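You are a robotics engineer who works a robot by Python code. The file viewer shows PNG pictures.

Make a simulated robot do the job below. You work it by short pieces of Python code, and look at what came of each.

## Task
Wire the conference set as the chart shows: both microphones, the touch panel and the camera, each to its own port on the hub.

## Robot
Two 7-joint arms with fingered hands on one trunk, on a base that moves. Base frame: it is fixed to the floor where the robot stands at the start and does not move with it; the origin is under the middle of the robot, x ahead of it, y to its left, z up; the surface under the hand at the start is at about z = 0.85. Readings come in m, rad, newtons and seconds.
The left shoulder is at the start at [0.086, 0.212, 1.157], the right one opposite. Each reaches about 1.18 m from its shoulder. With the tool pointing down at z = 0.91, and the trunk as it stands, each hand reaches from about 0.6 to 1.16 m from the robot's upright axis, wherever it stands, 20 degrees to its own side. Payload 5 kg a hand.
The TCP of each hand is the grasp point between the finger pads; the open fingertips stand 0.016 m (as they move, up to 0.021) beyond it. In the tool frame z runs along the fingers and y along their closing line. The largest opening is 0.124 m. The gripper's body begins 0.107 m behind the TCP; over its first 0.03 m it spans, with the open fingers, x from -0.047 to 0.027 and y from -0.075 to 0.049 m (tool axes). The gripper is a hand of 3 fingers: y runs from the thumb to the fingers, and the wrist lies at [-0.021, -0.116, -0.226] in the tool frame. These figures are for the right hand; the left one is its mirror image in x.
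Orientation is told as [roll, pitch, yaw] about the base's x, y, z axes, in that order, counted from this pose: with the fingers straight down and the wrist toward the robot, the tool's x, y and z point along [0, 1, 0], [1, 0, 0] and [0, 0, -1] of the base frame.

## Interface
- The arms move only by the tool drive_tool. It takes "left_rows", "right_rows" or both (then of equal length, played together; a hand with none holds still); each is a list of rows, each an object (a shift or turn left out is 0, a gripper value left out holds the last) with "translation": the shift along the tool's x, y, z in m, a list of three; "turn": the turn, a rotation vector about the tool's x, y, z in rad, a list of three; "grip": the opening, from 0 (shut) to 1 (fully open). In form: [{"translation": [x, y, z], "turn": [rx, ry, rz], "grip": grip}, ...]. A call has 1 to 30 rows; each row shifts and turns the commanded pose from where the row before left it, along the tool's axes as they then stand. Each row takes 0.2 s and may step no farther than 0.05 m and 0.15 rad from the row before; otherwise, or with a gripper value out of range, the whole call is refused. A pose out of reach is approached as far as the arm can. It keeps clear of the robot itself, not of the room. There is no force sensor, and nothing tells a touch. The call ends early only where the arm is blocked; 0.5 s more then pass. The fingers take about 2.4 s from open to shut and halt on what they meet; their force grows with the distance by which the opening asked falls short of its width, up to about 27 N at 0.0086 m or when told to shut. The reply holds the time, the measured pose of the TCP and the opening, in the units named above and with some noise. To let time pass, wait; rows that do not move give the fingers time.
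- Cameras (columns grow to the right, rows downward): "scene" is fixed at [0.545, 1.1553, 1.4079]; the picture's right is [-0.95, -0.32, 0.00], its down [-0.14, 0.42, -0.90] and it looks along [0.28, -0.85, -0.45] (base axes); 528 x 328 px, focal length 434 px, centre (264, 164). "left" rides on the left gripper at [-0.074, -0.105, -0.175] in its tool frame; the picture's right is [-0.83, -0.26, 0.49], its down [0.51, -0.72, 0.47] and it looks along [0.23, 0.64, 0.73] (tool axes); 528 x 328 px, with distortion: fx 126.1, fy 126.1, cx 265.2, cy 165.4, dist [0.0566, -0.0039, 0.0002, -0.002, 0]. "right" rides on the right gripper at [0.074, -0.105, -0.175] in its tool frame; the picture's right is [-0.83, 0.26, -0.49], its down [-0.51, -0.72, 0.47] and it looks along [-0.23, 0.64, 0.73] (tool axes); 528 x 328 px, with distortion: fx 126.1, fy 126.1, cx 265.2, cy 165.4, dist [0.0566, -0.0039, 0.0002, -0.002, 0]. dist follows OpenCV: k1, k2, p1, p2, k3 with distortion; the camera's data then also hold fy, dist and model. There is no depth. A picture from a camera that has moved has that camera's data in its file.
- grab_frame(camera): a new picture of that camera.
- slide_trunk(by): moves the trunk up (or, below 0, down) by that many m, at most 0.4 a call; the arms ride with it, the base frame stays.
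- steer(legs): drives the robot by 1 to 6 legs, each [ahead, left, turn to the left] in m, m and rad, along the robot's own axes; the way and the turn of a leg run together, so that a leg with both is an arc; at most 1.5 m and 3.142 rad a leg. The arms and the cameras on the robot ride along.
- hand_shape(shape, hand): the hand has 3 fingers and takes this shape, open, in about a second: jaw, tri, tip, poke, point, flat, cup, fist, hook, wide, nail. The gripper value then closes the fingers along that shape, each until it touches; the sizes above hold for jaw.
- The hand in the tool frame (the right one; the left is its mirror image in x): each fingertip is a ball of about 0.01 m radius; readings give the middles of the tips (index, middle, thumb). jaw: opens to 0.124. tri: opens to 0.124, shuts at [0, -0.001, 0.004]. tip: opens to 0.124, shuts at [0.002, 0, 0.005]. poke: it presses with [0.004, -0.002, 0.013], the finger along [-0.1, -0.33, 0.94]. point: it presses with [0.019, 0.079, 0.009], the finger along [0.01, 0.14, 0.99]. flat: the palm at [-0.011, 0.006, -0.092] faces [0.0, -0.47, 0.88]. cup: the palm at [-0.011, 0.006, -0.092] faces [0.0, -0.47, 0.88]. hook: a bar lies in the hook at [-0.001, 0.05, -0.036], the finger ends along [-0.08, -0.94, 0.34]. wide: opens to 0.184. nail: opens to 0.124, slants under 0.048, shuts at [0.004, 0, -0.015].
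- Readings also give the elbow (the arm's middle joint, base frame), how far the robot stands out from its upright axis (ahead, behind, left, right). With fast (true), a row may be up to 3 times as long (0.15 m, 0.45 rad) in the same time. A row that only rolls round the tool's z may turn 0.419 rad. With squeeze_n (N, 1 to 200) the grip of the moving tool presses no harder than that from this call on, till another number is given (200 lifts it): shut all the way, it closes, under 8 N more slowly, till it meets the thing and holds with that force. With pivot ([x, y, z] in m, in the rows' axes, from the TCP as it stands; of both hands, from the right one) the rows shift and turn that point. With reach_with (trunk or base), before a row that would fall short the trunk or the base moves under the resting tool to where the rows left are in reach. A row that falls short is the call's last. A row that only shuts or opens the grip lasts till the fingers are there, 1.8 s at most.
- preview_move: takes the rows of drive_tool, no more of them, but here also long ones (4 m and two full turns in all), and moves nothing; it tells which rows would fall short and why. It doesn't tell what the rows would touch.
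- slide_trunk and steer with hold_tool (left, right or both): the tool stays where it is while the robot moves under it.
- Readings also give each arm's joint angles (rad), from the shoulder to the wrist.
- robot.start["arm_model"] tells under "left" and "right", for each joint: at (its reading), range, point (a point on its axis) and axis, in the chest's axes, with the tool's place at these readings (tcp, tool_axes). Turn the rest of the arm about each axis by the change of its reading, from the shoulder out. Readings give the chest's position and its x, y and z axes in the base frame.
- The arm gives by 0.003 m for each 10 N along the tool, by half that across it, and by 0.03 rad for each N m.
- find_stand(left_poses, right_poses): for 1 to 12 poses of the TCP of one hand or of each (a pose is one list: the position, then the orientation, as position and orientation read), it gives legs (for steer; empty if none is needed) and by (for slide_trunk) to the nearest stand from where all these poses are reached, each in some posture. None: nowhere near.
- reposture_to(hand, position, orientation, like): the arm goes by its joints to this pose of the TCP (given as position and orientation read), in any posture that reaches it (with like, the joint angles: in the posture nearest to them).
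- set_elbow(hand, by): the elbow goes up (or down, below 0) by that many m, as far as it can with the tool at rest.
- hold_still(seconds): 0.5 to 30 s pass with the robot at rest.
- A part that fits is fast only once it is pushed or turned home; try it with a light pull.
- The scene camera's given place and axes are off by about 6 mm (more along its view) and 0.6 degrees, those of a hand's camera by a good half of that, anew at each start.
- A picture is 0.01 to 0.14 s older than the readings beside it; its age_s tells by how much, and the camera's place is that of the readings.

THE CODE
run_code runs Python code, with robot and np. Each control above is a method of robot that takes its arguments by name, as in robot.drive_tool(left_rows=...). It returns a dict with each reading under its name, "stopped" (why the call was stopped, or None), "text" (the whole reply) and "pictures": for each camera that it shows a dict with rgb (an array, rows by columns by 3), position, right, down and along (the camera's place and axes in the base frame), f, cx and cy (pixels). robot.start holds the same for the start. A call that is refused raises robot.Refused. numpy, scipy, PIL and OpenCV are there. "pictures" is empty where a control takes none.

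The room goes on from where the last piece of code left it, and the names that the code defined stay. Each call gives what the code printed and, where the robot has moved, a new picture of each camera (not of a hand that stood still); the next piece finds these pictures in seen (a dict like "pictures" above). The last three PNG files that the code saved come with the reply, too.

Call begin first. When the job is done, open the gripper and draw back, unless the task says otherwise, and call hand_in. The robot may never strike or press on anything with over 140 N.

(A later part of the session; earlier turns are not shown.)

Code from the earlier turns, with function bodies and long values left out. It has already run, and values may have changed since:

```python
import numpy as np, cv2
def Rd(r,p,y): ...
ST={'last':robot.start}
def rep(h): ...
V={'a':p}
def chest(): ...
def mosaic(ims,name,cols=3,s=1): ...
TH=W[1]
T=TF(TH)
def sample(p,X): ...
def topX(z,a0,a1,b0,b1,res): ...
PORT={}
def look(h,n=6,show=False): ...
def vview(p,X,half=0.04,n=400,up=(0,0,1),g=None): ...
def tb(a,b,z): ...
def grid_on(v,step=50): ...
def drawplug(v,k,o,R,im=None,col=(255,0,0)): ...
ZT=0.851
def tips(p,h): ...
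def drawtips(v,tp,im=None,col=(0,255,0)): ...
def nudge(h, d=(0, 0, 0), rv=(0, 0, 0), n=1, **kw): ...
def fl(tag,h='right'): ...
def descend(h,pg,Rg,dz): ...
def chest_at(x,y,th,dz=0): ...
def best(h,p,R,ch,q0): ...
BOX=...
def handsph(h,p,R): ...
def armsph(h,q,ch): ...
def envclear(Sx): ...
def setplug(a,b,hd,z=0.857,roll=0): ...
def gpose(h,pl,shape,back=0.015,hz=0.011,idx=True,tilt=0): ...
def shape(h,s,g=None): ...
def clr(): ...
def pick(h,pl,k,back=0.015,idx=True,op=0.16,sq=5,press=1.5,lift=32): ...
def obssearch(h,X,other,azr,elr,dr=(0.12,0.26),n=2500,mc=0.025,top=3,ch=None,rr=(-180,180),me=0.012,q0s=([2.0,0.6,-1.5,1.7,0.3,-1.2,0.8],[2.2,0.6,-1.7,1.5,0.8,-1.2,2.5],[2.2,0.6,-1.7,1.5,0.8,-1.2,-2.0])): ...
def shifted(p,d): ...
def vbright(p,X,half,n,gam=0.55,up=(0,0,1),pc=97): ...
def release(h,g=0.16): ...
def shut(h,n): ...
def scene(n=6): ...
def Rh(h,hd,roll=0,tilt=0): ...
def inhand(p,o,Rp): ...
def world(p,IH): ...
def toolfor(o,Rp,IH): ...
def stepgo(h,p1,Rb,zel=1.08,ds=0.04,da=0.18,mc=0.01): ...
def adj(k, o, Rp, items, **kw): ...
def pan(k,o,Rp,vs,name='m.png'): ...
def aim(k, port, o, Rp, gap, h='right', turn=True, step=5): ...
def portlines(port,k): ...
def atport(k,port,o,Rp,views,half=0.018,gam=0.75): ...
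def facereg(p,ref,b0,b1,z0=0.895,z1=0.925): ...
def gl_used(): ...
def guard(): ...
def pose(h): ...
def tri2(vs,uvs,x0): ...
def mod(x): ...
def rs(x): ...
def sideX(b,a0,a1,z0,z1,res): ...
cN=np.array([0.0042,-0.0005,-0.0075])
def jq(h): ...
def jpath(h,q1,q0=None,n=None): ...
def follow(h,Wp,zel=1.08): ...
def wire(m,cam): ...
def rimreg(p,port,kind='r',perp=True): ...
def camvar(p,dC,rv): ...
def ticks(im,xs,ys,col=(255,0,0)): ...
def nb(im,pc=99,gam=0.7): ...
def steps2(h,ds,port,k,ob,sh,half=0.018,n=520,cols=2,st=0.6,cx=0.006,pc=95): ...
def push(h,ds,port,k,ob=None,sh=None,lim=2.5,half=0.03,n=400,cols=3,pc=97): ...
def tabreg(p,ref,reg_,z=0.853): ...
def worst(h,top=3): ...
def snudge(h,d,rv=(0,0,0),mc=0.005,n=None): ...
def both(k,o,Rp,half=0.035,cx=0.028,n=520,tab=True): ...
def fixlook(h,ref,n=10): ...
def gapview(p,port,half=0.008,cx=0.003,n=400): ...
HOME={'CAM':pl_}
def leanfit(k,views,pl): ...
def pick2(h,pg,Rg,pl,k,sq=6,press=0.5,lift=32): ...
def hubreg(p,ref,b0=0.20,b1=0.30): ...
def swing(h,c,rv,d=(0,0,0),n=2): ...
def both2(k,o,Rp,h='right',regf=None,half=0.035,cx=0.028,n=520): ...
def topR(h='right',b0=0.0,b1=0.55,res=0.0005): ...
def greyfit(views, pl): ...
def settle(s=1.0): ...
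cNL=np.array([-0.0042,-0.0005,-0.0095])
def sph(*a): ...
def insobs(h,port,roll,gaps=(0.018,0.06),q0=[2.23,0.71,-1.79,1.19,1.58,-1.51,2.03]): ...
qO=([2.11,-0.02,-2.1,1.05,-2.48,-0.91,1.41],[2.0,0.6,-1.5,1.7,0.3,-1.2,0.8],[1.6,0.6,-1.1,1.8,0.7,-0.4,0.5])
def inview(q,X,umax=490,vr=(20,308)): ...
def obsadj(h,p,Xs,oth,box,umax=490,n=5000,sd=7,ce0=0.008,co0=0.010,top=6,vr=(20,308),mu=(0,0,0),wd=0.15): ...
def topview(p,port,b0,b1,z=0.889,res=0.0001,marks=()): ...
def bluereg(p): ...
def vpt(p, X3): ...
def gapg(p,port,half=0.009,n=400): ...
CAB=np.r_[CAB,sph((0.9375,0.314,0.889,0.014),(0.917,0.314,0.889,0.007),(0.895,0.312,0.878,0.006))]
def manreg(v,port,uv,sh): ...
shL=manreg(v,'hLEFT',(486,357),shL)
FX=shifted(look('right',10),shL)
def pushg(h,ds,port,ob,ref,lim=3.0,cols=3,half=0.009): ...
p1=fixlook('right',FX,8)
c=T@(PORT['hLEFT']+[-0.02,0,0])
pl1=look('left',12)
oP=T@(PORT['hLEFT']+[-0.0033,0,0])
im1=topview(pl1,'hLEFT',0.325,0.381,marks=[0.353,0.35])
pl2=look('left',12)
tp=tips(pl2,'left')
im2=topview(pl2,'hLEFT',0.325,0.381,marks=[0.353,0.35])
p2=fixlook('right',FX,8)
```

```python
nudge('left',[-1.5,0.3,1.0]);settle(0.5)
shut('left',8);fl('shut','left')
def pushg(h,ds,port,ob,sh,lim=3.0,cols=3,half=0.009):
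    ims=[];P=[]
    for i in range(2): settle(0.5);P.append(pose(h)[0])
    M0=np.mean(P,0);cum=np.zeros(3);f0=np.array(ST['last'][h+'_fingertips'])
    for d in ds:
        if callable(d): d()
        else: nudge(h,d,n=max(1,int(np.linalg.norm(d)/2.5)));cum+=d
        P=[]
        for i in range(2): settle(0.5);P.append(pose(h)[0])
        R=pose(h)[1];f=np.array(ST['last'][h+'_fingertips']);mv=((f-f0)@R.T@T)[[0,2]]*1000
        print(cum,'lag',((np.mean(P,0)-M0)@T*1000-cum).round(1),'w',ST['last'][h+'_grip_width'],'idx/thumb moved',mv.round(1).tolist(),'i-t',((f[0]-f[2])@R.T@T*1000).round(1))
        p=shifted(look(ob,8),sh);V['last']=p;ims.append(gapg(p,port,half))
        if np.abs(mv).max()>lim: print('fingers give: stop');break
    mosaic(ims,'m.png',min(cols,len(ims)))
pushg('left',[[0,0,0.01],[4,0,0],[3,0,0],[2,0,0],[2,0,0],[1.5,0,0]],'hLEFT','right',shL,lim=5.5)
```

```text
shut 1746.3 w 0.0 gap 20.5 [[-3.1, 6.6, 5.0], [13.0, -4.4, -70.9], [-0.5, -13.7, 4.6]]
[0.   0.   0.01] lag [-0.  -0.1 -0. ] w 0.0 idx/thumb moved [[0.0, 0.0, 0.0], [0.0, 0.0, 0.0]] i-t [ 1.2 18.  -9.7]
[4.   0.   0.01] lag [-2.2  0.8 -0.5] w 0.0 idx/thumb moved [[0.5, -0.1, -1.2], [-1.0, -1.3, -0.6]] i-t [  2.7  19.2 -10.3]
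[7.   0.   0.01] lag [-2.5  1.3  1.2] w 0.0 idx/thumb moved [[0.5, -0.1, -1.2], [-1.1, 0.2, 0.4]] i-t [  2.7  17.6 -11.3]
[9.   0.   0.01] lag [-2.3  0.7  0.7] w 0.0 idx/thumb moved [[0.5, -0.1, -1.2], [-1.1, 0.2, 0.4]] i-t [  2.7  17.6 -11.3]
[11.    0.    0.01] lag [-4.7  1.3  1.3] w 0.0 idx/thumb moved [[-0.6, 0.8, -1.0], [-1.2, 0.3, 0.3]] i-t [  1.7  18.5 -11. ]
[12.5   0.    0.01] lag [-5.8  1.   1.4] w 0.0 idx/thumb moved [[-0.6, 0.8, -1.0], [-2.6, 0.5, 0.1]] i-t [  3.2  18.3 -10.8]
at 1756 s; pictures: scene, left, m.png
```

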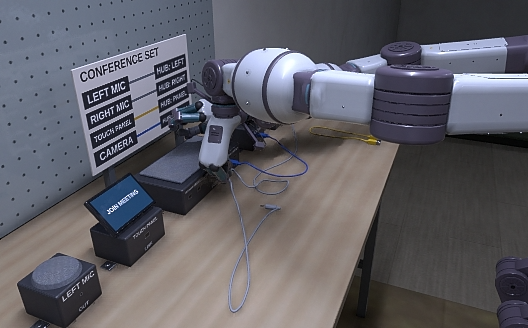

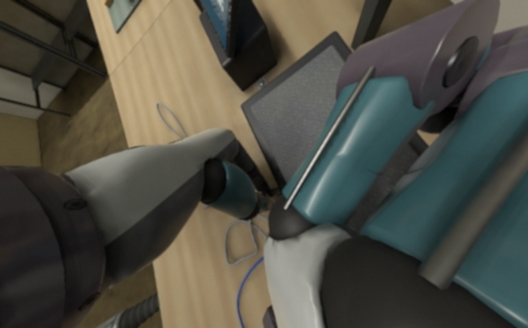

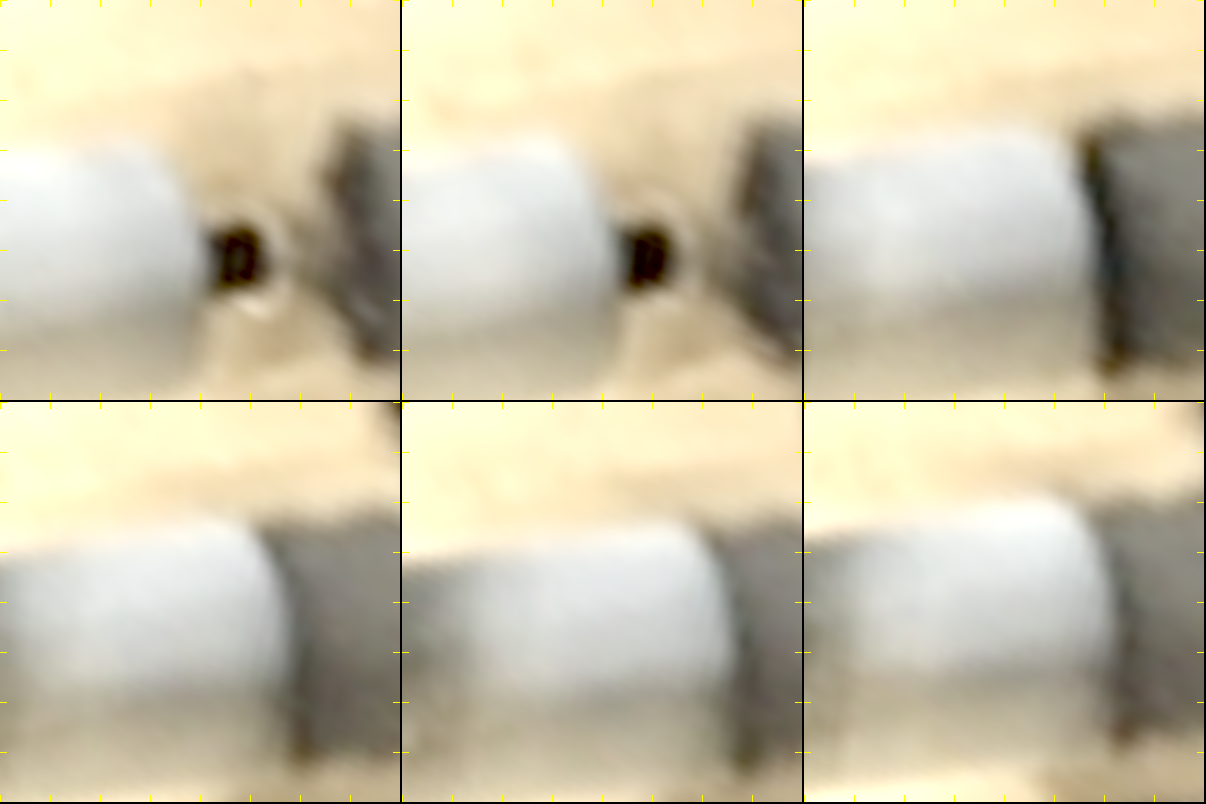

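```python
nudge('left',[-5.5,0,0],n=2);settle(0.6);release('left',0.15)
p,R=pose('left');d=(-R[:,2]*0.035)@T*1000+np.array([-6,0,0]);snudge('left',d,mc=0.003);settle(0.6);clr()
p2=shifted(look('right',12),shL);HOME['hLEFT']=p2
mosaic([gapg(p2,'hLEFT'),gapg(p2,'hRIGHT'),grid_on(vbright(p2,c,0.035,400,0.7,pc=97))],'m.png',3)
```

```text
clear env L 0.016/0.149 R 0.017/0.023  LR 0.039
at 1763 s; pictures: scene, left, m.png
```

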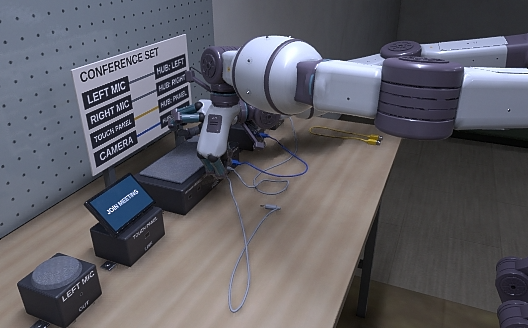

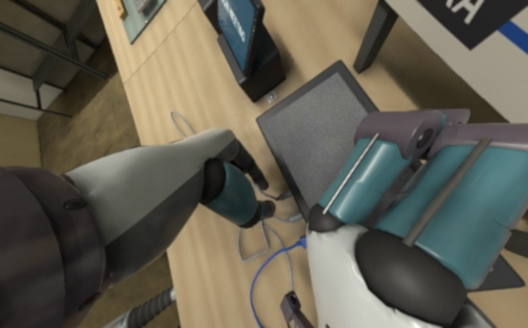

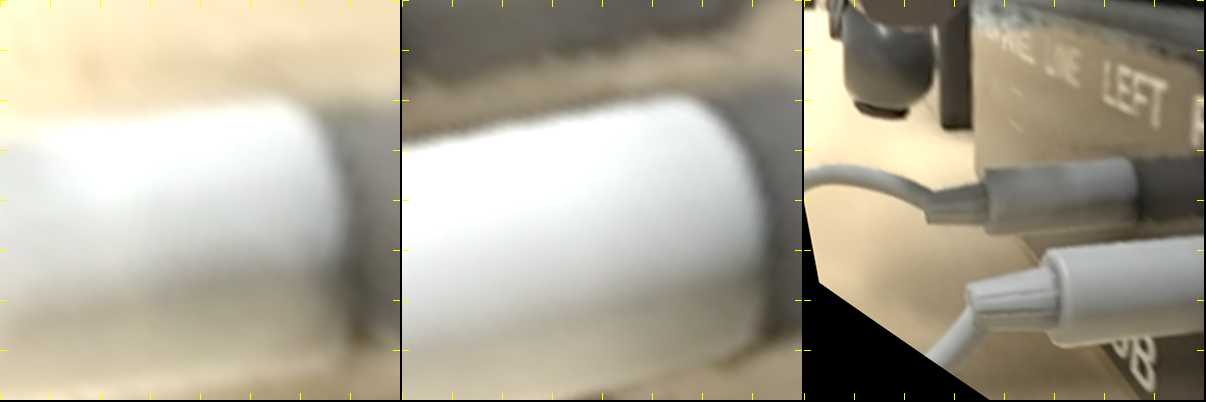

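```python
p,R=pose('left');stepgo('left',p+T@[-0.04,0.04,0.04],R,mc=0.005);clr()
p,R=pose('right');stepgo('right',p+T@[-0.01,-0.015,0.04],R,zel=1.02,mc=0.005);clr()
p,R=pose('right');stepgo('right',p+T@[-0.03,-0.07,0.10],R,zel=1.02);clr()
```

```text
left [0.9033 0.3354 0.9644] [ 1.9 27.3 89.5] w 0.0207 elb [0.4943 0.5349 1.2191] q [2.323, 0.869, -1.758, 1.333, 1.566, -1.667, 2.08]
clear env L 0.063/0.200 R 0.017/0.023  LR 0.090
right [1.0933 0.2334 1.0227] [-61.  -41.7  88.9] w 0.0232 elb [ 0.5707 -0.2204  1.1016] q [2.012, 0.031, -1.639, 0.904, -1.538, -0.243, 2.339]
clear env L 0.063/0.200 R 0.035/0.034  LR 0.092
right [1.0562 0.1653 1.1236] [-61.  -41.5  88.9] w 0.0232 elb [ 0.5607 -0.323   1.1803] q [2.204, 0.239, -1.709, 1.223, -0.953, -0.234, 1.904]
clear env L 0.063/0.201 R 0.067/0.118  LR 0.099
at 1774 s; pictures: scene, right, left
```

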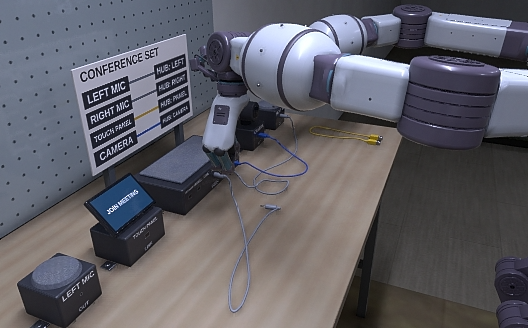

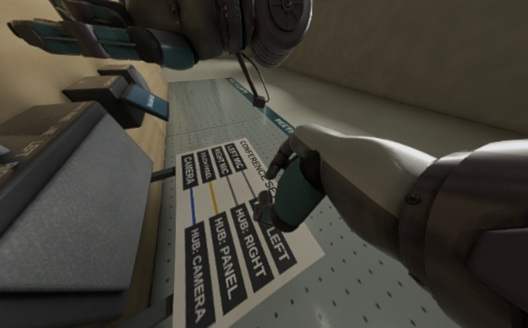

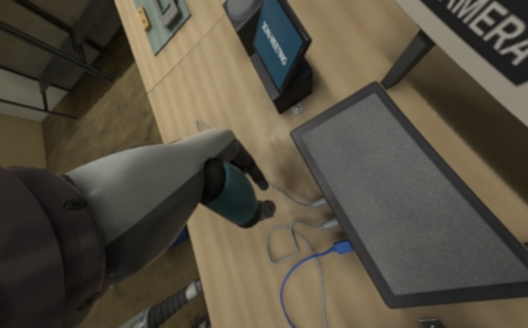

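```python
ps=scene(8)
Xt=topX(0.855,0.55,1.0,0.2,0.95,0.0007);im=nb(sample(ps,Xt),99,0.8)
im=ticks(im,[(0.95-b)/0.0007 for b in np.arange(0.2,0.96,0.1)],[(1.0-a)/0.0007 for a in np.arange(0.6,1.0,0.1)])
mosaic([im],'m.png',1)
```

```text
at 1774 s; pictures: m.png
```

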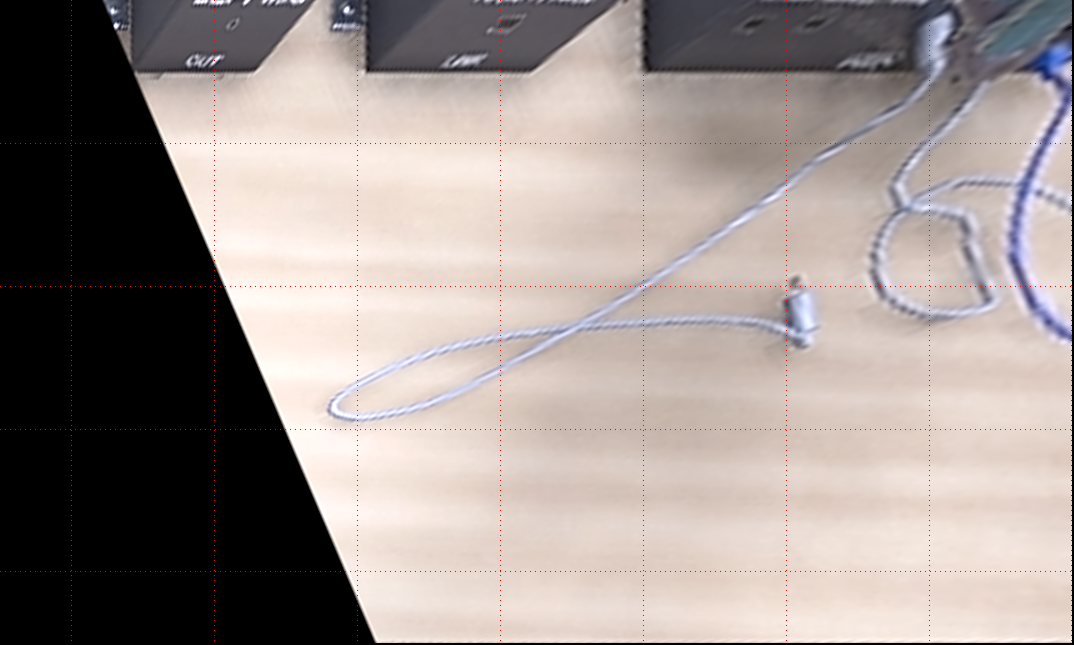

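```python
p,R=pose('right');stepgo('right',p+T@[-0.06,-0.14,0.03],R,zel=1.05);clr()
shape('left','nail',0.16)
pl3=setplug(0.797,0.39,5,ZT+0.0058)
pg,Rg=gpose('left',pl3,'nail',0.017)
stepgo('left',pg+[0,0,0.10],Rg);clr()
stepgo('left',pg+[0,0,0.045],Rg);clr()
pA=look('left',10)
v=vview(pA,pl3[0]-0.012*pl3[1][:,0],0.05,600)
mosaic([drawtips(v,tips(pA,'left'),drawplug(v,'g',*pl3))],'m.png',1)
```

```text
right [0.9859 0.0334 1.1551] [-61.  -41.5  88.9] w 0.0232 elb [ 0.494 -0.459  1.219] q [2.293, 0.557, -1.761, 1.567, -0.885, -0.253, 1.869]
clear env L 0.063/0.201 R 0.127/0.185  LR 0.221
nail 1783.9 w 0.0207 gap 41.8 [[-4.7, 20.6, -14.0], [13.2, -3.8, -57.2], [-2.2, -21.1, -16.3]]
left [0.8064 0.322  0.9468] [ 0.1 -0.2 90.6] w 0.0207 elb [0.4927 0.5215 1.2562] q [2.48, 0.836, -2.005, 1.723, 1.372, -1.881, 2.463]
clear env L 0.077/0.221 R 0.127/0.185  LR 0.138
left [0.8048 0.3235 0.894 ] [ 0.  -0.2 90.1] w 0.0207 elb [0.4971 0.5251 1.2334] q [2.426, 0.838, -2.032, 1.731, 1.333, -1.822, 2.496]
clear env L 0.024/0.178 R 0.127/0.187  LR 0.152
at 1790 s; pictures: scene, right, left, m.png
```

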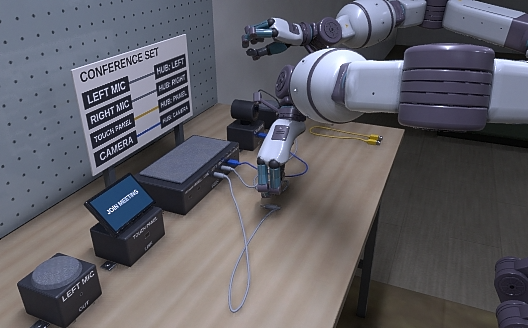

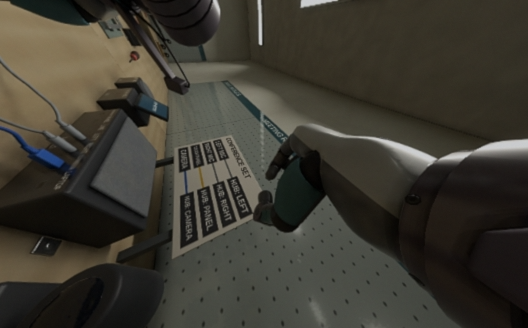

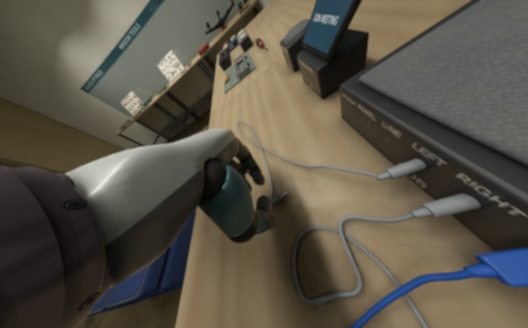

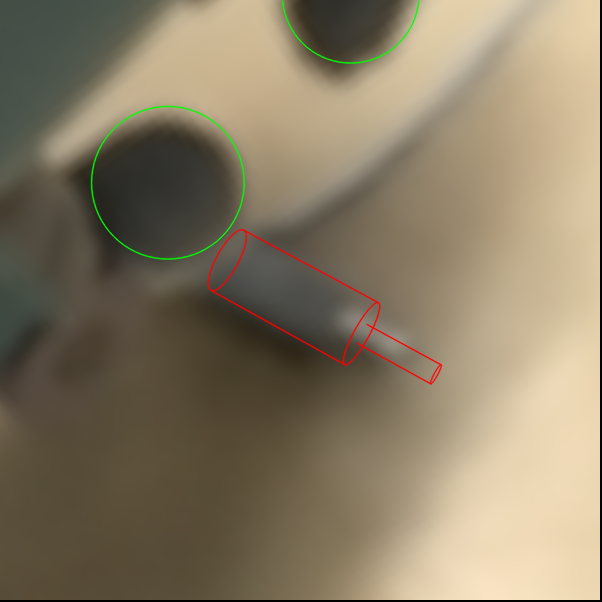

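```python
stepgo('left',pg+T@[-0.05,0.07,0.035],Rg);pB=look('left',10)
stepgo('left',pg+T@[-0.035,0.13,0.035],Rg);pC=look('left',10)
pl3=setplug(0.792,0.39,5,ZT+0.0058)
pl3=greyfit([pB,pC],pl3)
ims=[drawplug(vview(q,pl3[0]-0.012*pl3[1][:,0],0.045,450),'g',*pl3) for q in (pB,pC)]
Xt=topX(0.855,0.73,0.82,0.35,0.46,0.0002)
ims+=[ticks(nb(sample(q,Xt),99,0.8),[(0.46-b)/0.0002 for b in (0.39,0.41,0.43)],[(0.82-a)/0.0002 for a in (0.79,0.77,0.75)]) for q in (pB,pC)]
mosaic(ims,'m.png',2)
```

```text
left [0.7599 0.3956 0.8789] [-0.2  0.1 90.6] w 0.0207 elb [0.4406 0.5863 1.22  ] q [2.424, 1.014, -2.054, 1.85, 1.25, -1.805, 2.464]
left [0.7837 0.4559 0.8816] [-0.1  0.2 90.1] w 0.0207 elb [0.4184 0.6007 1.2207] q [2.452, 1.063, -2.096, 1.761, 1.206, -1.744, 2.328]
g [0.7948 0.3906 0.8568] hd 8.7
at 1796 s; pictures: scene, left, m.png
```

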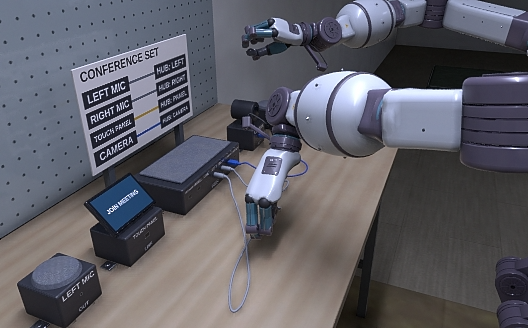

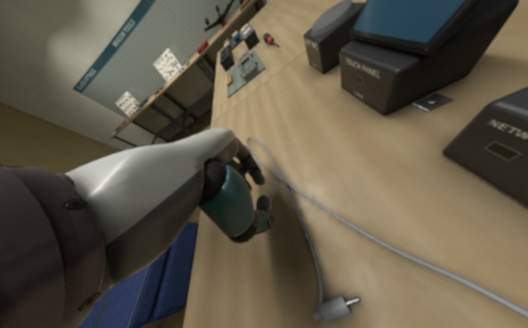

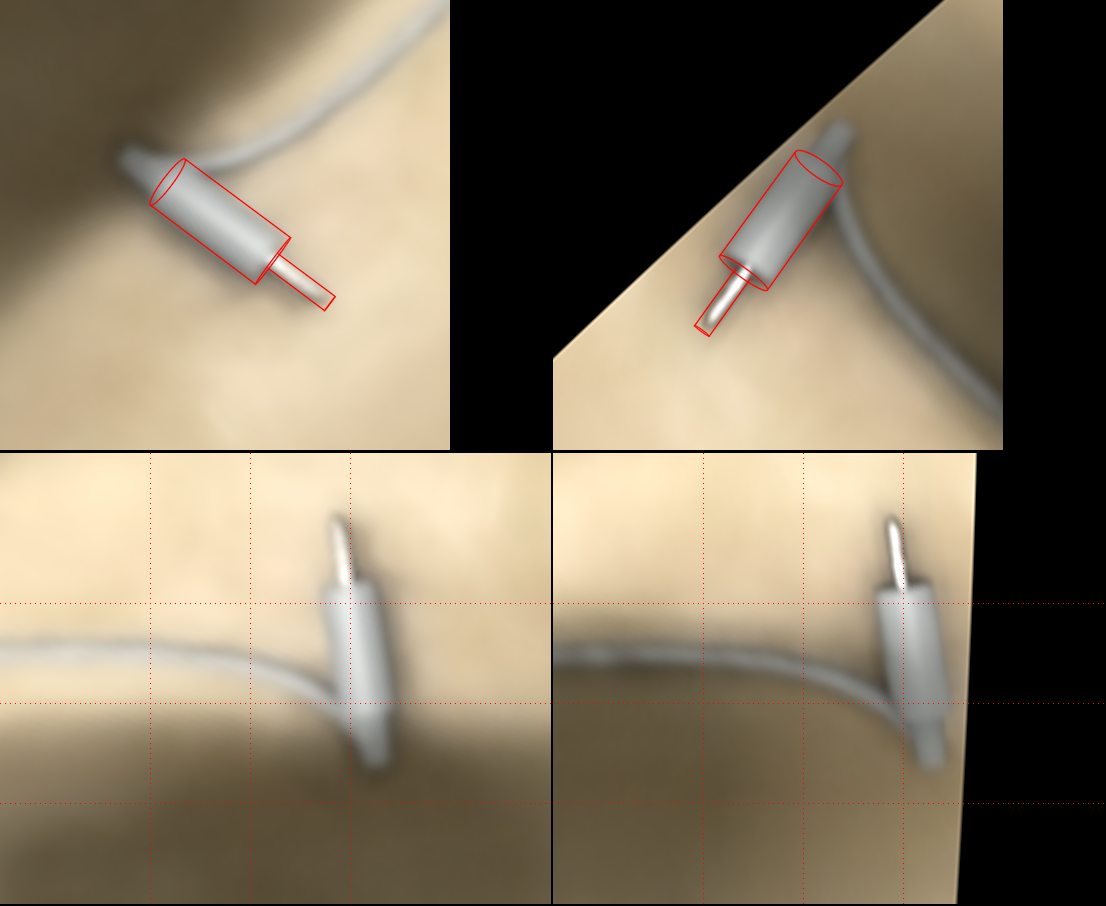

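```python
Rc=T@Rd(0,0,0);c0n=np.array([-0.0042,-0.0005,-0.015])
cc=tb(0.7797,0.44,ZT+0.011);pc_=cc-Rc@c0n
e,mg,q,el=best('left',pc_,Rc,chest(),jq('left'));print(e,mg,q.round(2),el)
p,R=pose('left');stepgo('left',p+[0,0,0.02],R)
print(stepgo('left',pc_+[0,0,0.04],Rc));clr()
descend('left',pc_,Rc,15)
pA=look('left',8)
v=vview(pA,tb(0.7797,0.43,0.857),0.05,500)
mosaic([drawtips(v,tips(pA,'left'),drawplug(v,'g',*pl3))],'m.png',1)
```

```text
9.144500917244412e-08 0.6408257775339226 [ 1.64  1.27 -1.16  1.87  1.02 -1.02  0.7 ] [0.3308 0.652  1.0884]
left [0.7825 0.4551 0.9041] [-0.1  0.2 90.1] w 0.0207 elb [0.4184 0.6022 1.2273] q [2.473, 1.066, -2.075, 1.763, 1.216, -1.775, 2.307]
left [0.816  0.3801 0.8849] [ 0.3  0.1 -4.6] w 0.0207 elb [0.3461 0.6486 1.2076] q [2.506, 1.255, -2.129, 1.876, 1.152, -0.843, 0.812]
True
clear env L 0.015/0.168 R 0.128/0.186  LR 0.324
descend 15 [-0.2 -1.5 16.4] [-0.4   0.34  0.01]
at 1809 s; pictures: scene, left, m.png
```

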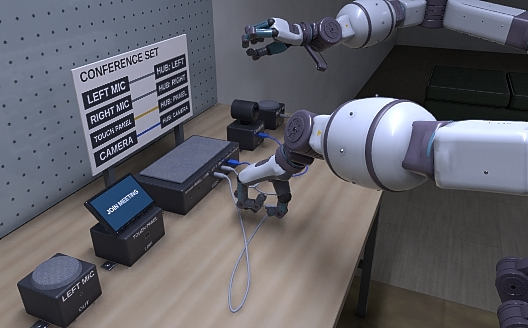

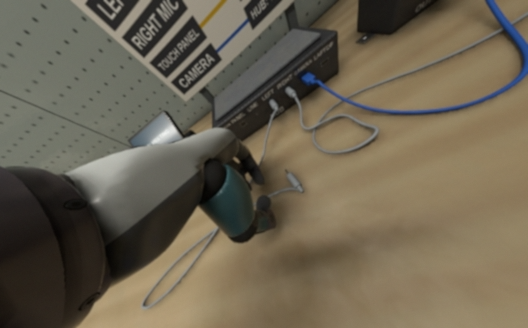

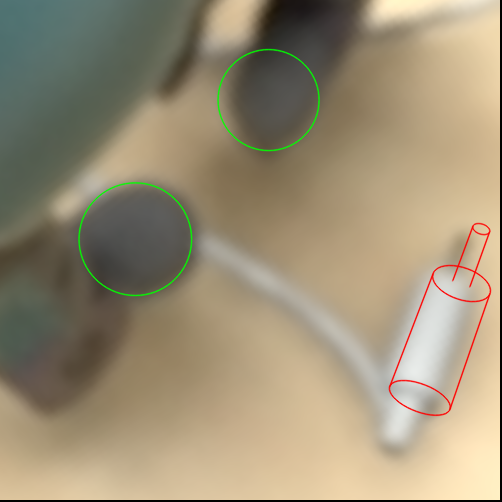

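```python
descend('left',pc_,Rc,5)
e=(pc_-pose('left')[0])@T*1000;nudge('left',[e[0]*0.7,e[1]*0.7,e[2]-0.8],n=2);settle(0.6);fl('down','left')
shut('left',4);fl('shut','left')
nudge('left',[0,0,5]);nudge('left',[-25,6,0],n=4);nudge('left',[-27,-12,0],n=4);settle(0.5);fl('moved','left')
pA=look('left',6)
nudge('left',[0,0,-3]);release('left',0.16);nudge('left',[0,0,40],n=4);settle(0.5)
pB=look('left',8)
mosaic([vview(q,tb(0.76,0.41,0.857),0.07,500) for q in (pA,pB)],'m.png',2)
```

```text
descend 5 [-1.5 -0.6  7.2] [-0.17 -0.23  0.07]
down 1811.7 w 0.0207 gap 41.8 [[-4.7, 20.6, -14.0], [13.1, -4.0, -57.4], [-2.2, -21.1, -16.3]]
shut 1814.0 w 0.0 gap 17.7 [[-7.1, 6.6, -14.0], [12.2, -4.3, -65.1], [-3.6, -10.6, -16.4]]
moved 1817.7 w 0.0 gap 17.7 [[-7.1, 6.6, -14.0], [12.0, -4.2, -66.8], [-3.6, -10.6, -16.4]]
at 1823 s; pictures: scene, left, m.png
```

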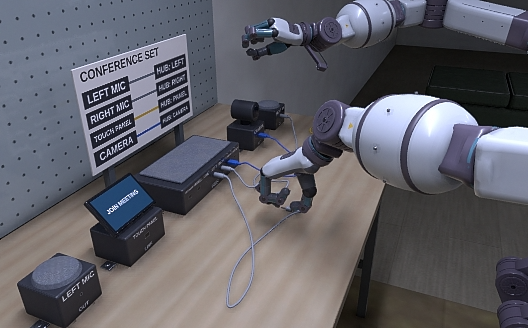

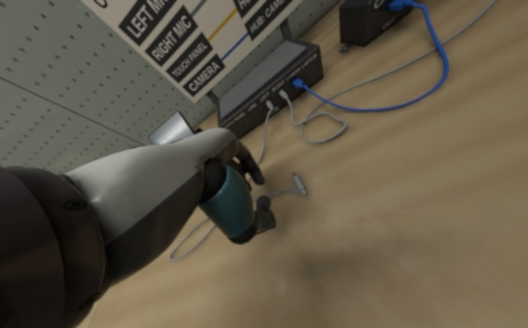

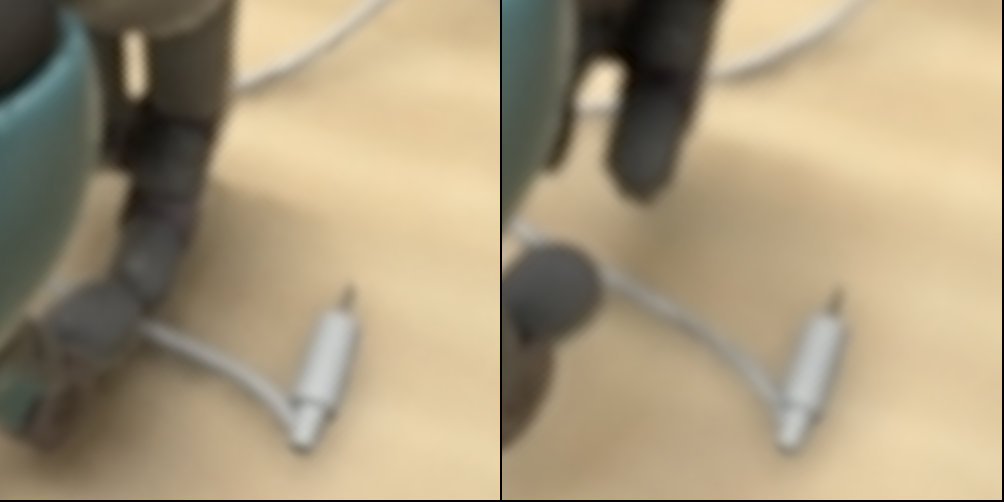

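```python
pl3=setplug(0.742,0.38,0,ZT+0.0058)
pg,Rg=gpose('left',pl3,'nail',0.010)
stepgo('left',pg+T@[-0.04,0.075,0.04],Rg);pB=look('left',10)
stepgo('left',pg+T@[-0.035,0.12,0.035],Rg);pC=look('left',10)
Xt=topX(0.855,0.68,0.80,0.34,0.46,0.00025)
ims=[ticks(nb(sample(q,Xt),99,0.8),[(0.46-b)/0.00025 for b in (0.37,0.39,0.41,0.43)],[(0.80-a)/0.00025 for a in (0.77,0.75,0.73,0.71)]) for q in (pB,pC)]
mosaic(ims,'m.png',2)
```

```text
left [0.7232 0.3979 0.8878] [-0.2  0.1 85.1] w 0.0195 elb [0.4067 0.61   1.2173] q [2.339, 1.1, -1.979, 1.972, 1.157, -1.826, 2.423]
left [0.7317 0.4415 0.8843] [ 0.   0.2 85.2] w 0.0195 elb [0.3864 0.6257 1.1973] q [2.337, 1.162, -1.948, 1.934, 1.115, -1.817, 2.318]
at 1834 s; pictures: scene, left, m.png
```

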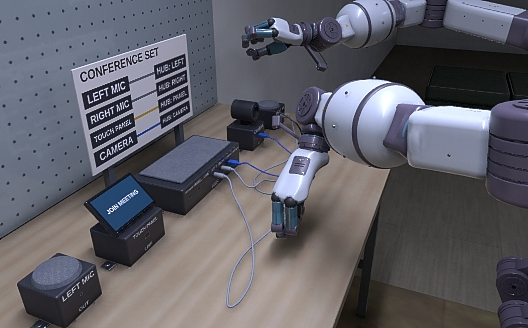

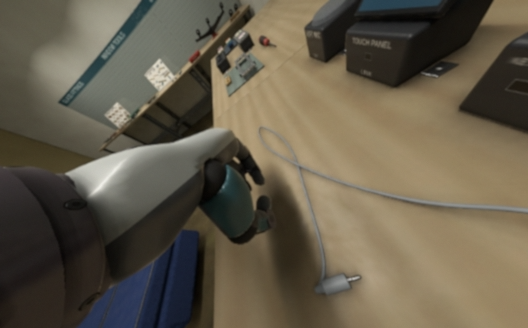

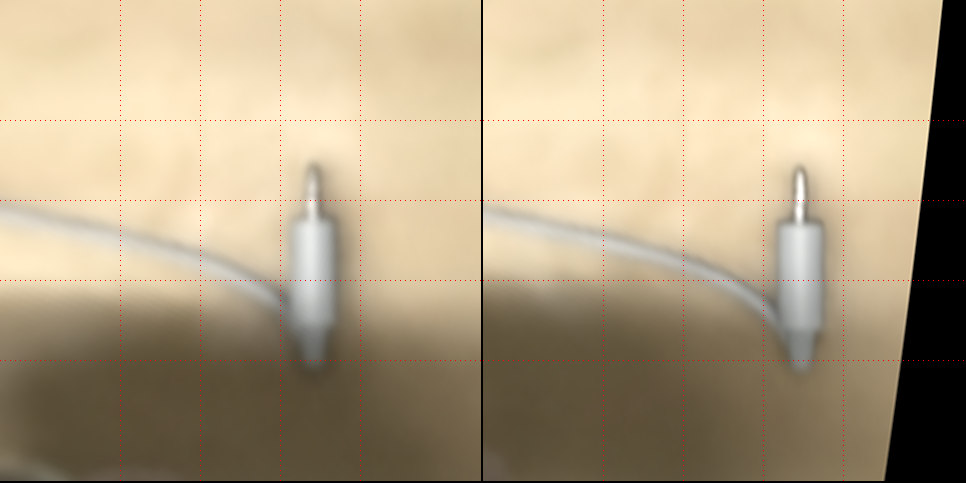

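```python
pl3=greyfit([pB,pC],setplug(0.7445,0.381,0,ZT+0.0058))
cg=pl3[0]-0.010*pl3[1][:,0];cgt=cg@T
plv=setplug(cgt[0],cgt[1],-25,ZT+0.0058)
pg,Rg=gpose('left',plv,'nail',0.0)
p,R=pose('left');stepgo('left',pg+[0,0,0.04],Rg)
pick2('left',pg,Rg,pl3,'g',sq=6,press=1.2,lift=6)
```

```text
g [0.7461 0.3814 0.8568] hd -0.6
left [0.7612 0.3196 0.8853] [ 0.3 -0.2 60.3] w 0.0195 elb [0.4352 0.5877 1.1973] q [2.271, 1.028, -1.874, 2.002, 1.009, -1.719, 2.114]
descend 18 [-0.6  2.5 19.6] [-0.26 -0.01  0.1 ]
descend 5 [-0.  -0.8  3.1] [0.17 0.24 0.04]
down [ 1.4  1.7 -1.4]
down 1844.6 w 0.02 gap 40.6 [[-4.9, 19.5, -14.4], [12.8, -3.2, -56.5], [-3.6, -21.0, -17.1]]
shut 1846.9 w 0.0072 gap 27.2 [[-5.7, 11.8, -15.4], [11.8, -4.0, -69.8], [-3.2, -15.3, -16.7]]
up 1848.0 w 0.0071 gap 26.5 [[-5.7, 11.8, -15.4], [11.8, -4.0, -69.8], [-1.5, -14.3, -17.1]]
at 1848 s; pictures: scene, left, m.png
```

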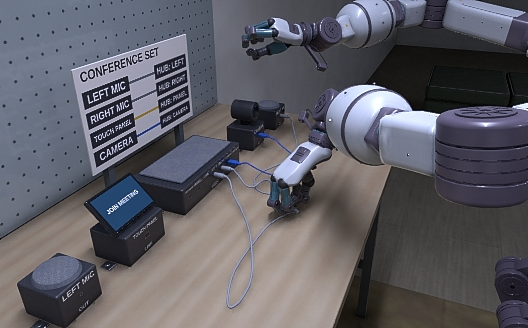

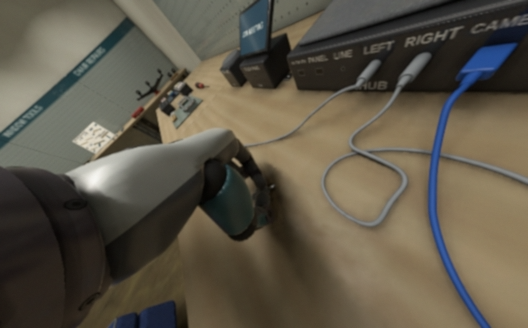

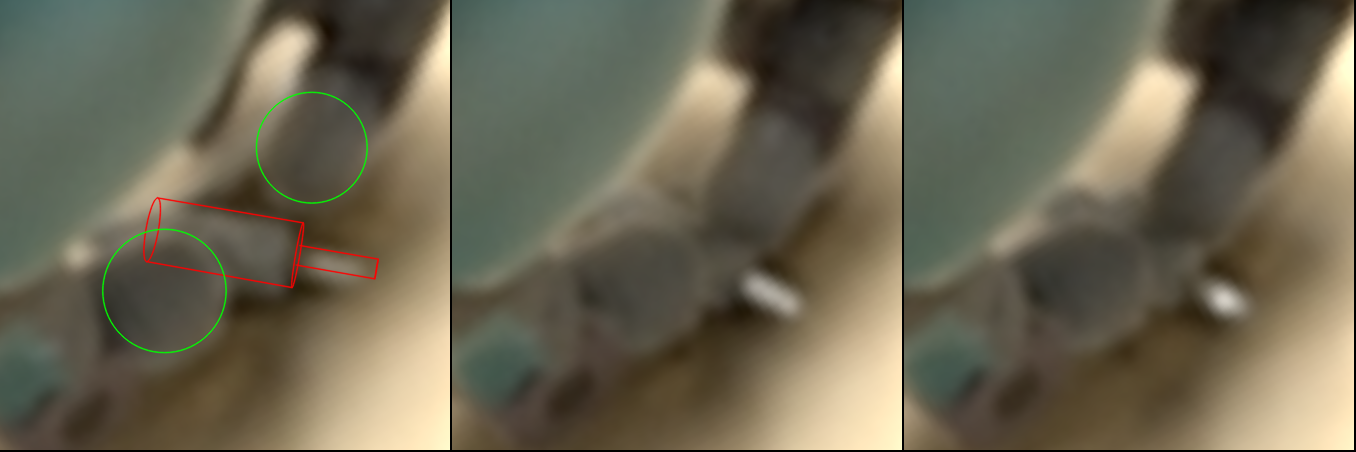

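```python
shut('left',8)
nudge('left',[-25,-18,0],(0,0,-35),n=8);nudge('left',[-10,-22,0],(0,0,-30),n=7);settle(0.5);fl('turned','left')
pA=look('left',6);ps=scene(6)
p,R=pose('left');nudge('left',[0,0,(0.8485-p[2])*1000]);settle(0.5);release('left',0.17);nudge('left',[0,0,35],n=4);settle(0.5)
pB=look('left',8);ps2=scene(6);print(p@T)
Xt=topX(0.855,0.62,0.84,0.26,0.56,0.0005)
mosaic([vview(pA,p+[0,0,0.01],0.06,440),vview(pB,p+[0,0,0.005],0.06,440),nb(sample(ps,Xt),99,0.8),nb(sample(ps2,Xt),99,0.8)],'m.png',2)
```

```text
turned 1853.7 w 0.0043 gap 25.2 [[-5.8, 10.4, -14.3], [13.4, -2.6, -71.4], [-3.6, -14.5, -17.1]]
[0.6982 0.3444 0.8508]
at 1861 s; pictures: scene, left, m.png
```

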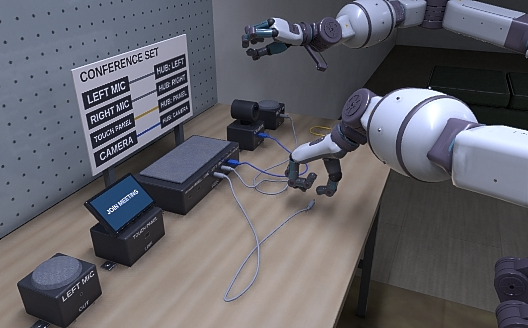

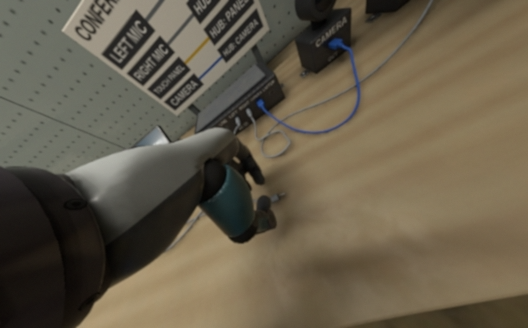

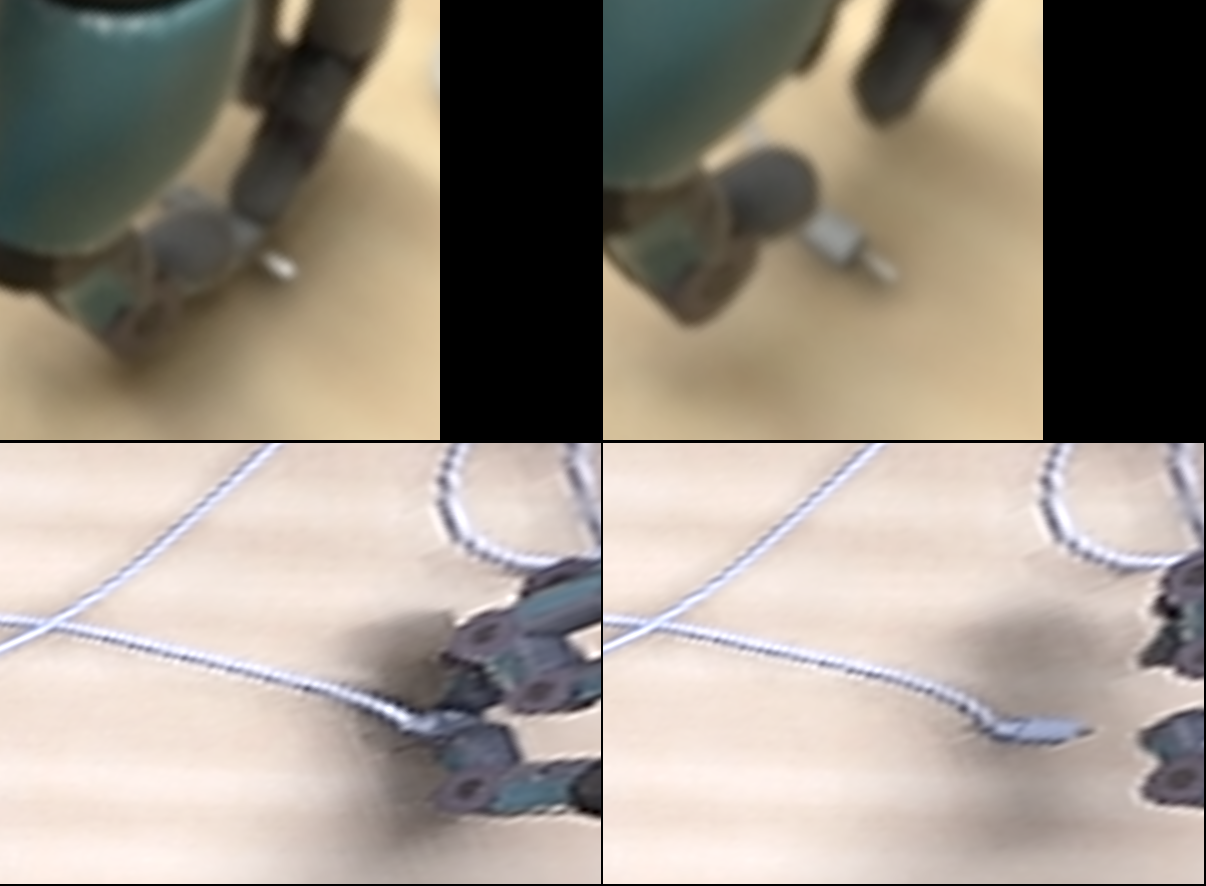

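```python
pl3=setplug(0.6965,0.324,-90,ZT+0.0058)
pg,Rg=gpose('left',pl3,'nail',0.017)
stepgo('left',pg+T@[0.05,0.05,0.04],Rg);pB=look('left',10)
stepgo('left',pg+T@[0.09,0.07,0.04],Rg);pC=look('left',10)
pl3=greyfit([pB,pC],pl3)
ims=[drawplug(vview(q,pl3[0]-0.012*pl3[1][:,0],0.045,450),'g',*pl3) for q in (pB,pC)]
mosaic(ims,'m.png',2)
```

```text
left [0.7805 0.3318 0.885 ] [ 0.2  0.  -4.8] w 0.0204 elb [0.3401 0.6534 1.1844] q [2.374, 1.278, -1.946, 2.016, 1.051, -0.962, 0.932]
left [0.8166 0.3486 0.8872] [-0.3  0.  -4.7] w 0.0204 elb [0.3534 0.6437 1.1872] q [2.354, 1.241, -1.936, 1.901, 1.112, -0.915, 0.853]
g [0.6953 0.3303 0.8568] hd -93.6
at 1866 s; pictures: scene, left, m.png
```

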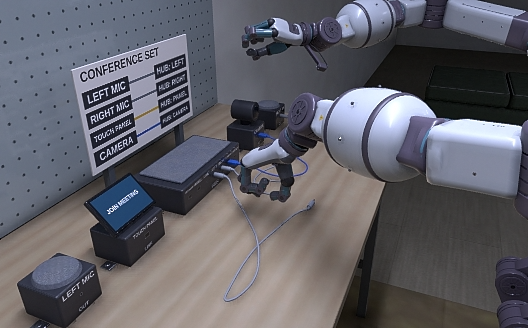

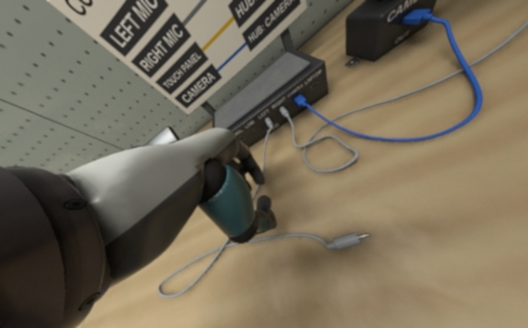

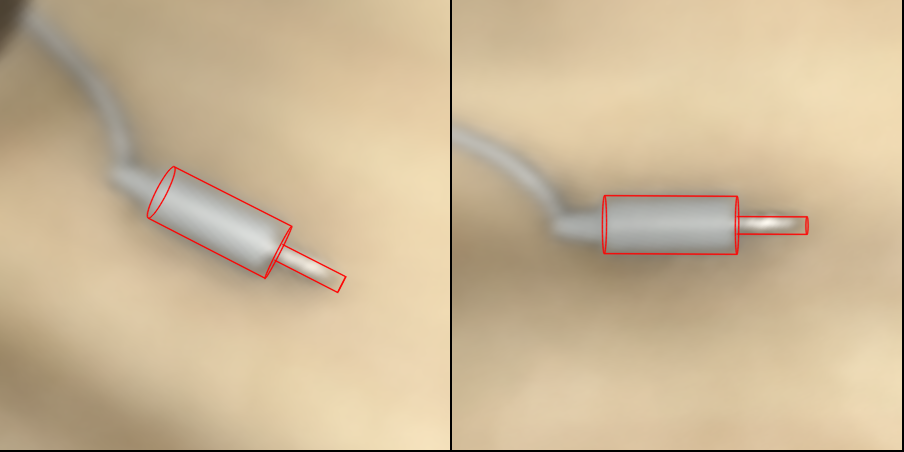

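```python
print(BOX); print(CAB if np.size(CAB)<60 else np.shape(CAB)); print(qO if 'qO' in globals() else None); print(ST['last'].get('robot stands out') or [ (k,v) for k,v in ST['last'].items() if 'out' in k])
```

```text
[((0.55, -0.24, 0.8), (1.3, 3.0, 0.851)), ((0.95, 0.208, 0.85), (1.1, 0.497, 0.933)), ((0.9507, 0.028, 0.85), (1.05, 0.118, 0.922)), ((0.95, -0.153, 0.85), (1.04, -0.061, 0.937)), ((0.95, 0.767, 0.85), (1.04, 0.859, 0.937)), ((0.95, 0.565, 0.85), (1.05, 0.7, 0.93)), ((0.965, 0.565, 0.93), (1.05, 0.7, 0.99)), ((1.125, 0.135, 0.85), (1.16, 0.57, 1.2)), ((1.27, -3, 0), (1.5, 3, 3)), ((0.96, 0.043, 0.92), (1.07, 0.103, 0.993))]
[[ 0.9581  0.1961  0.889   0.014 ]
 [ 0.9347  0.1981  0.889   0.008 ]
 [ 0.9145  0.1967  0.895   0.006 ]
 [ 0.8942  0.1934  0.895   0.006 ]
 [ 0.8736  0.1881  0.888   0.006 ]
 [ 0.853   0.1818  0.878   0.006 ]
 [ 0.9378 -0.0049  0.889   0.014 ]
 [ 0.9129 -0.0028  0.885   0.008 ]
 [ 0.8884  0.0042  0.875   0.006 ]
 [ 0.9603  0.235   0.889   0.014 ]
 [ 0.9399  0.2368  0.889   0.007 ]
 [ 0.9178  0.2366  0.878   0.006 ]]
([2.11, -0.02, -2.1, 1.05, -2.48, -0.91, 1.41], [2.0, 0.6, -1.5, 1.7, 0.3, -1.2, 0.8], [1.6, 0.6, -1.1, 1.8, 0.7, -0.4, 0.5])
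[('stands out', [0.955, 0.284, 0.74, 0.521])]
at 1866 s; pictures: none, as the robot has not moved
```

```python
print(chest(),ST['last']['robot x, y, heading'])
def chb(a,b): 
    p=tb(a,b,0);return chest_at(p[0],p[1],TH)
def insobs2(h,port,roll,ch,gaps=(0.018,0.06),q0=[2.23,0.71,-1.79,1.19,1.58,-1.51,2.03]):
    R=Rh(h,0,roll);out=[]
    for g in gaps:
        p=T@(PORT[port]-[g,0,0])-R@(cNL if h=='left' else cN);e,mg,q,el=best(h,p,R,ch,q0);out+=[handsph(h,p,R),armsph(h,q,ch)]
    print(port,'%.4f mg %.2f'%(e,mg),q.round(2),'env %.3f'%envclear(out[0]));return np.concatenate(out)
import time
chL=chb(0.03,0.478);t0=time.time()
oth=insobs2('left','LMIC',-35,chL)
X=T@PORT['LMIC']
res=obssearch('right',X,oth,(55,72),(10,35),(0.10,0.16),n=6000,mc=0.018,top=6,ch=chL,q0s=[jq('right')]+list(qO),me=0.012);print(time.time()-t0)
```

```text
(array([0.0967, 0.0108, 1.1716]), array([[ 0.8408,  0.0872,  0.5343],
       [-0.0736,  0.9962, -0.0468],
       [-0.5363,  0.    ,  0.844 ]])) [0.031, 0.0158, -0.086]
LMIC 0.0000 mg 0.53 [ 2.21  0.84 -1.75  1.36  1.61 -1.48  2.08] env -0.004
 n 9
 mm/px 0.52 cl 0.017 0.069 az 70 el 30 d 0.14 uv 75 65 roll 164 C [0.911 0.703 0.957] [0.767 0.865 0.943] [-124.   61.  160.] [ 2.3  -0.09 -2.33  1.09 -2.59 -1.    1.53]
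 mm/px 0.57 cl 0.023 0.040 az 65 el 17 d 0.14 uv 91 65 roll 174 C [0.895 0.691 0.93 ] [0.783 0.873 0.973] [-146.   49.  131.] [ 2.17  0.   -2.15  1.17 -2.39 -0.87  1.27]
 mm/px 0.58 cl 0.016 0.053 az 71 el 33 d 0.15 uv 68 242 roll 178 C [0.91  0.696 0.969] [0.779 0.854 0.898] [ -64.   37. -163.] [ 1.99 -0.04 -1.54  0.97 -0.85  1.26 -0.17]
 mm/px 0.58 cl 0.023 0.072 az 56 el 25 d 0.15 uv 75 57 roll 171 C [0.873 0.699 0.953] [0.783 0.896 0.971] [-136.   54.  133.] [ 2.24 -0.   -2.15  1.27 -2.35 -0.63  1.32]
 mm/px 0.59 cl 0.027 0.083 az 59 el 27 d 0.16 uv 66 65 roll 171 C [0.878 0.695 0.96 ] [0.776 0.886 0.968] [-128.   55.  143.] [ 2.29 -0.02 -2.21  1.26 -2.42 -0.71  1.46]
 mm/px 0.61 cl 0.018 0.051 az 56 el 17 d 0.15 uv 79 89 roll 172 C [0.871 0.695 0.933] [0.785 0.893 0.956] [-138.   53.  130.] [ 2.2   0.01 -2.14  1.27 -2.33 -0.62  1.26]
2.8154728412628174
at 1866 s; pictures: none, as the robot has not moved
```

```python
OB=res[1]
pg,Rg=gpose('left',pl3,'nail',0.0175)
stepgo('left',pg+[0,0,0.04],Rg)
pick('left',pl3,'g',back=0.0175,sq=6,press=1.2,lift=32)
shut('left',8);fl('8N','left')
```

```text
left [0.7234 0.2943 0.8885] [ 0.   0.1 -8. ] w 0.0204 elb [0.3211 0.66   1.1714] q [2.321, 1.321, -1.88, 2.171, 1.007, -1.018, 0.976]
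descend 18 [-0.4 -1.7 17.3] [ 0.12  0.05 -0.24]
descend 5 [-0.   2.   5.3] [ 0.12  0.05 -0.24]
down [-0.4 -3.  -2.2]
down 1874.2 w 0.0218 gap 42.8 [[-4.8, 20.3, -15.0], [13.1, -3.2, -57.8], [-2.8, -22.4, -16.5]]
shut 1876.7 w 0.0058 gap 26.2 [[-6.3, 11.0, -14.5], [11.8, -3.1, -70.5], [-2.4, -14.8, -17.3]]
[-0.2 -1.5 -1.5]
up 1878.4 w 0.0055 gap 26.5 [[-6.0, 11.3, -14.5], [11.8, -3.1, -70.5], [-2.4, -14.8, -17.3]]
8N 1879.8 w 0.005 gap 26.0 [[-6.4, 11.3, -15.0], [11.3, -2.6, -71.2], [-3.2, -14.4, -17.2]]
at 1880 s; pictures: scene, left, m.png
```

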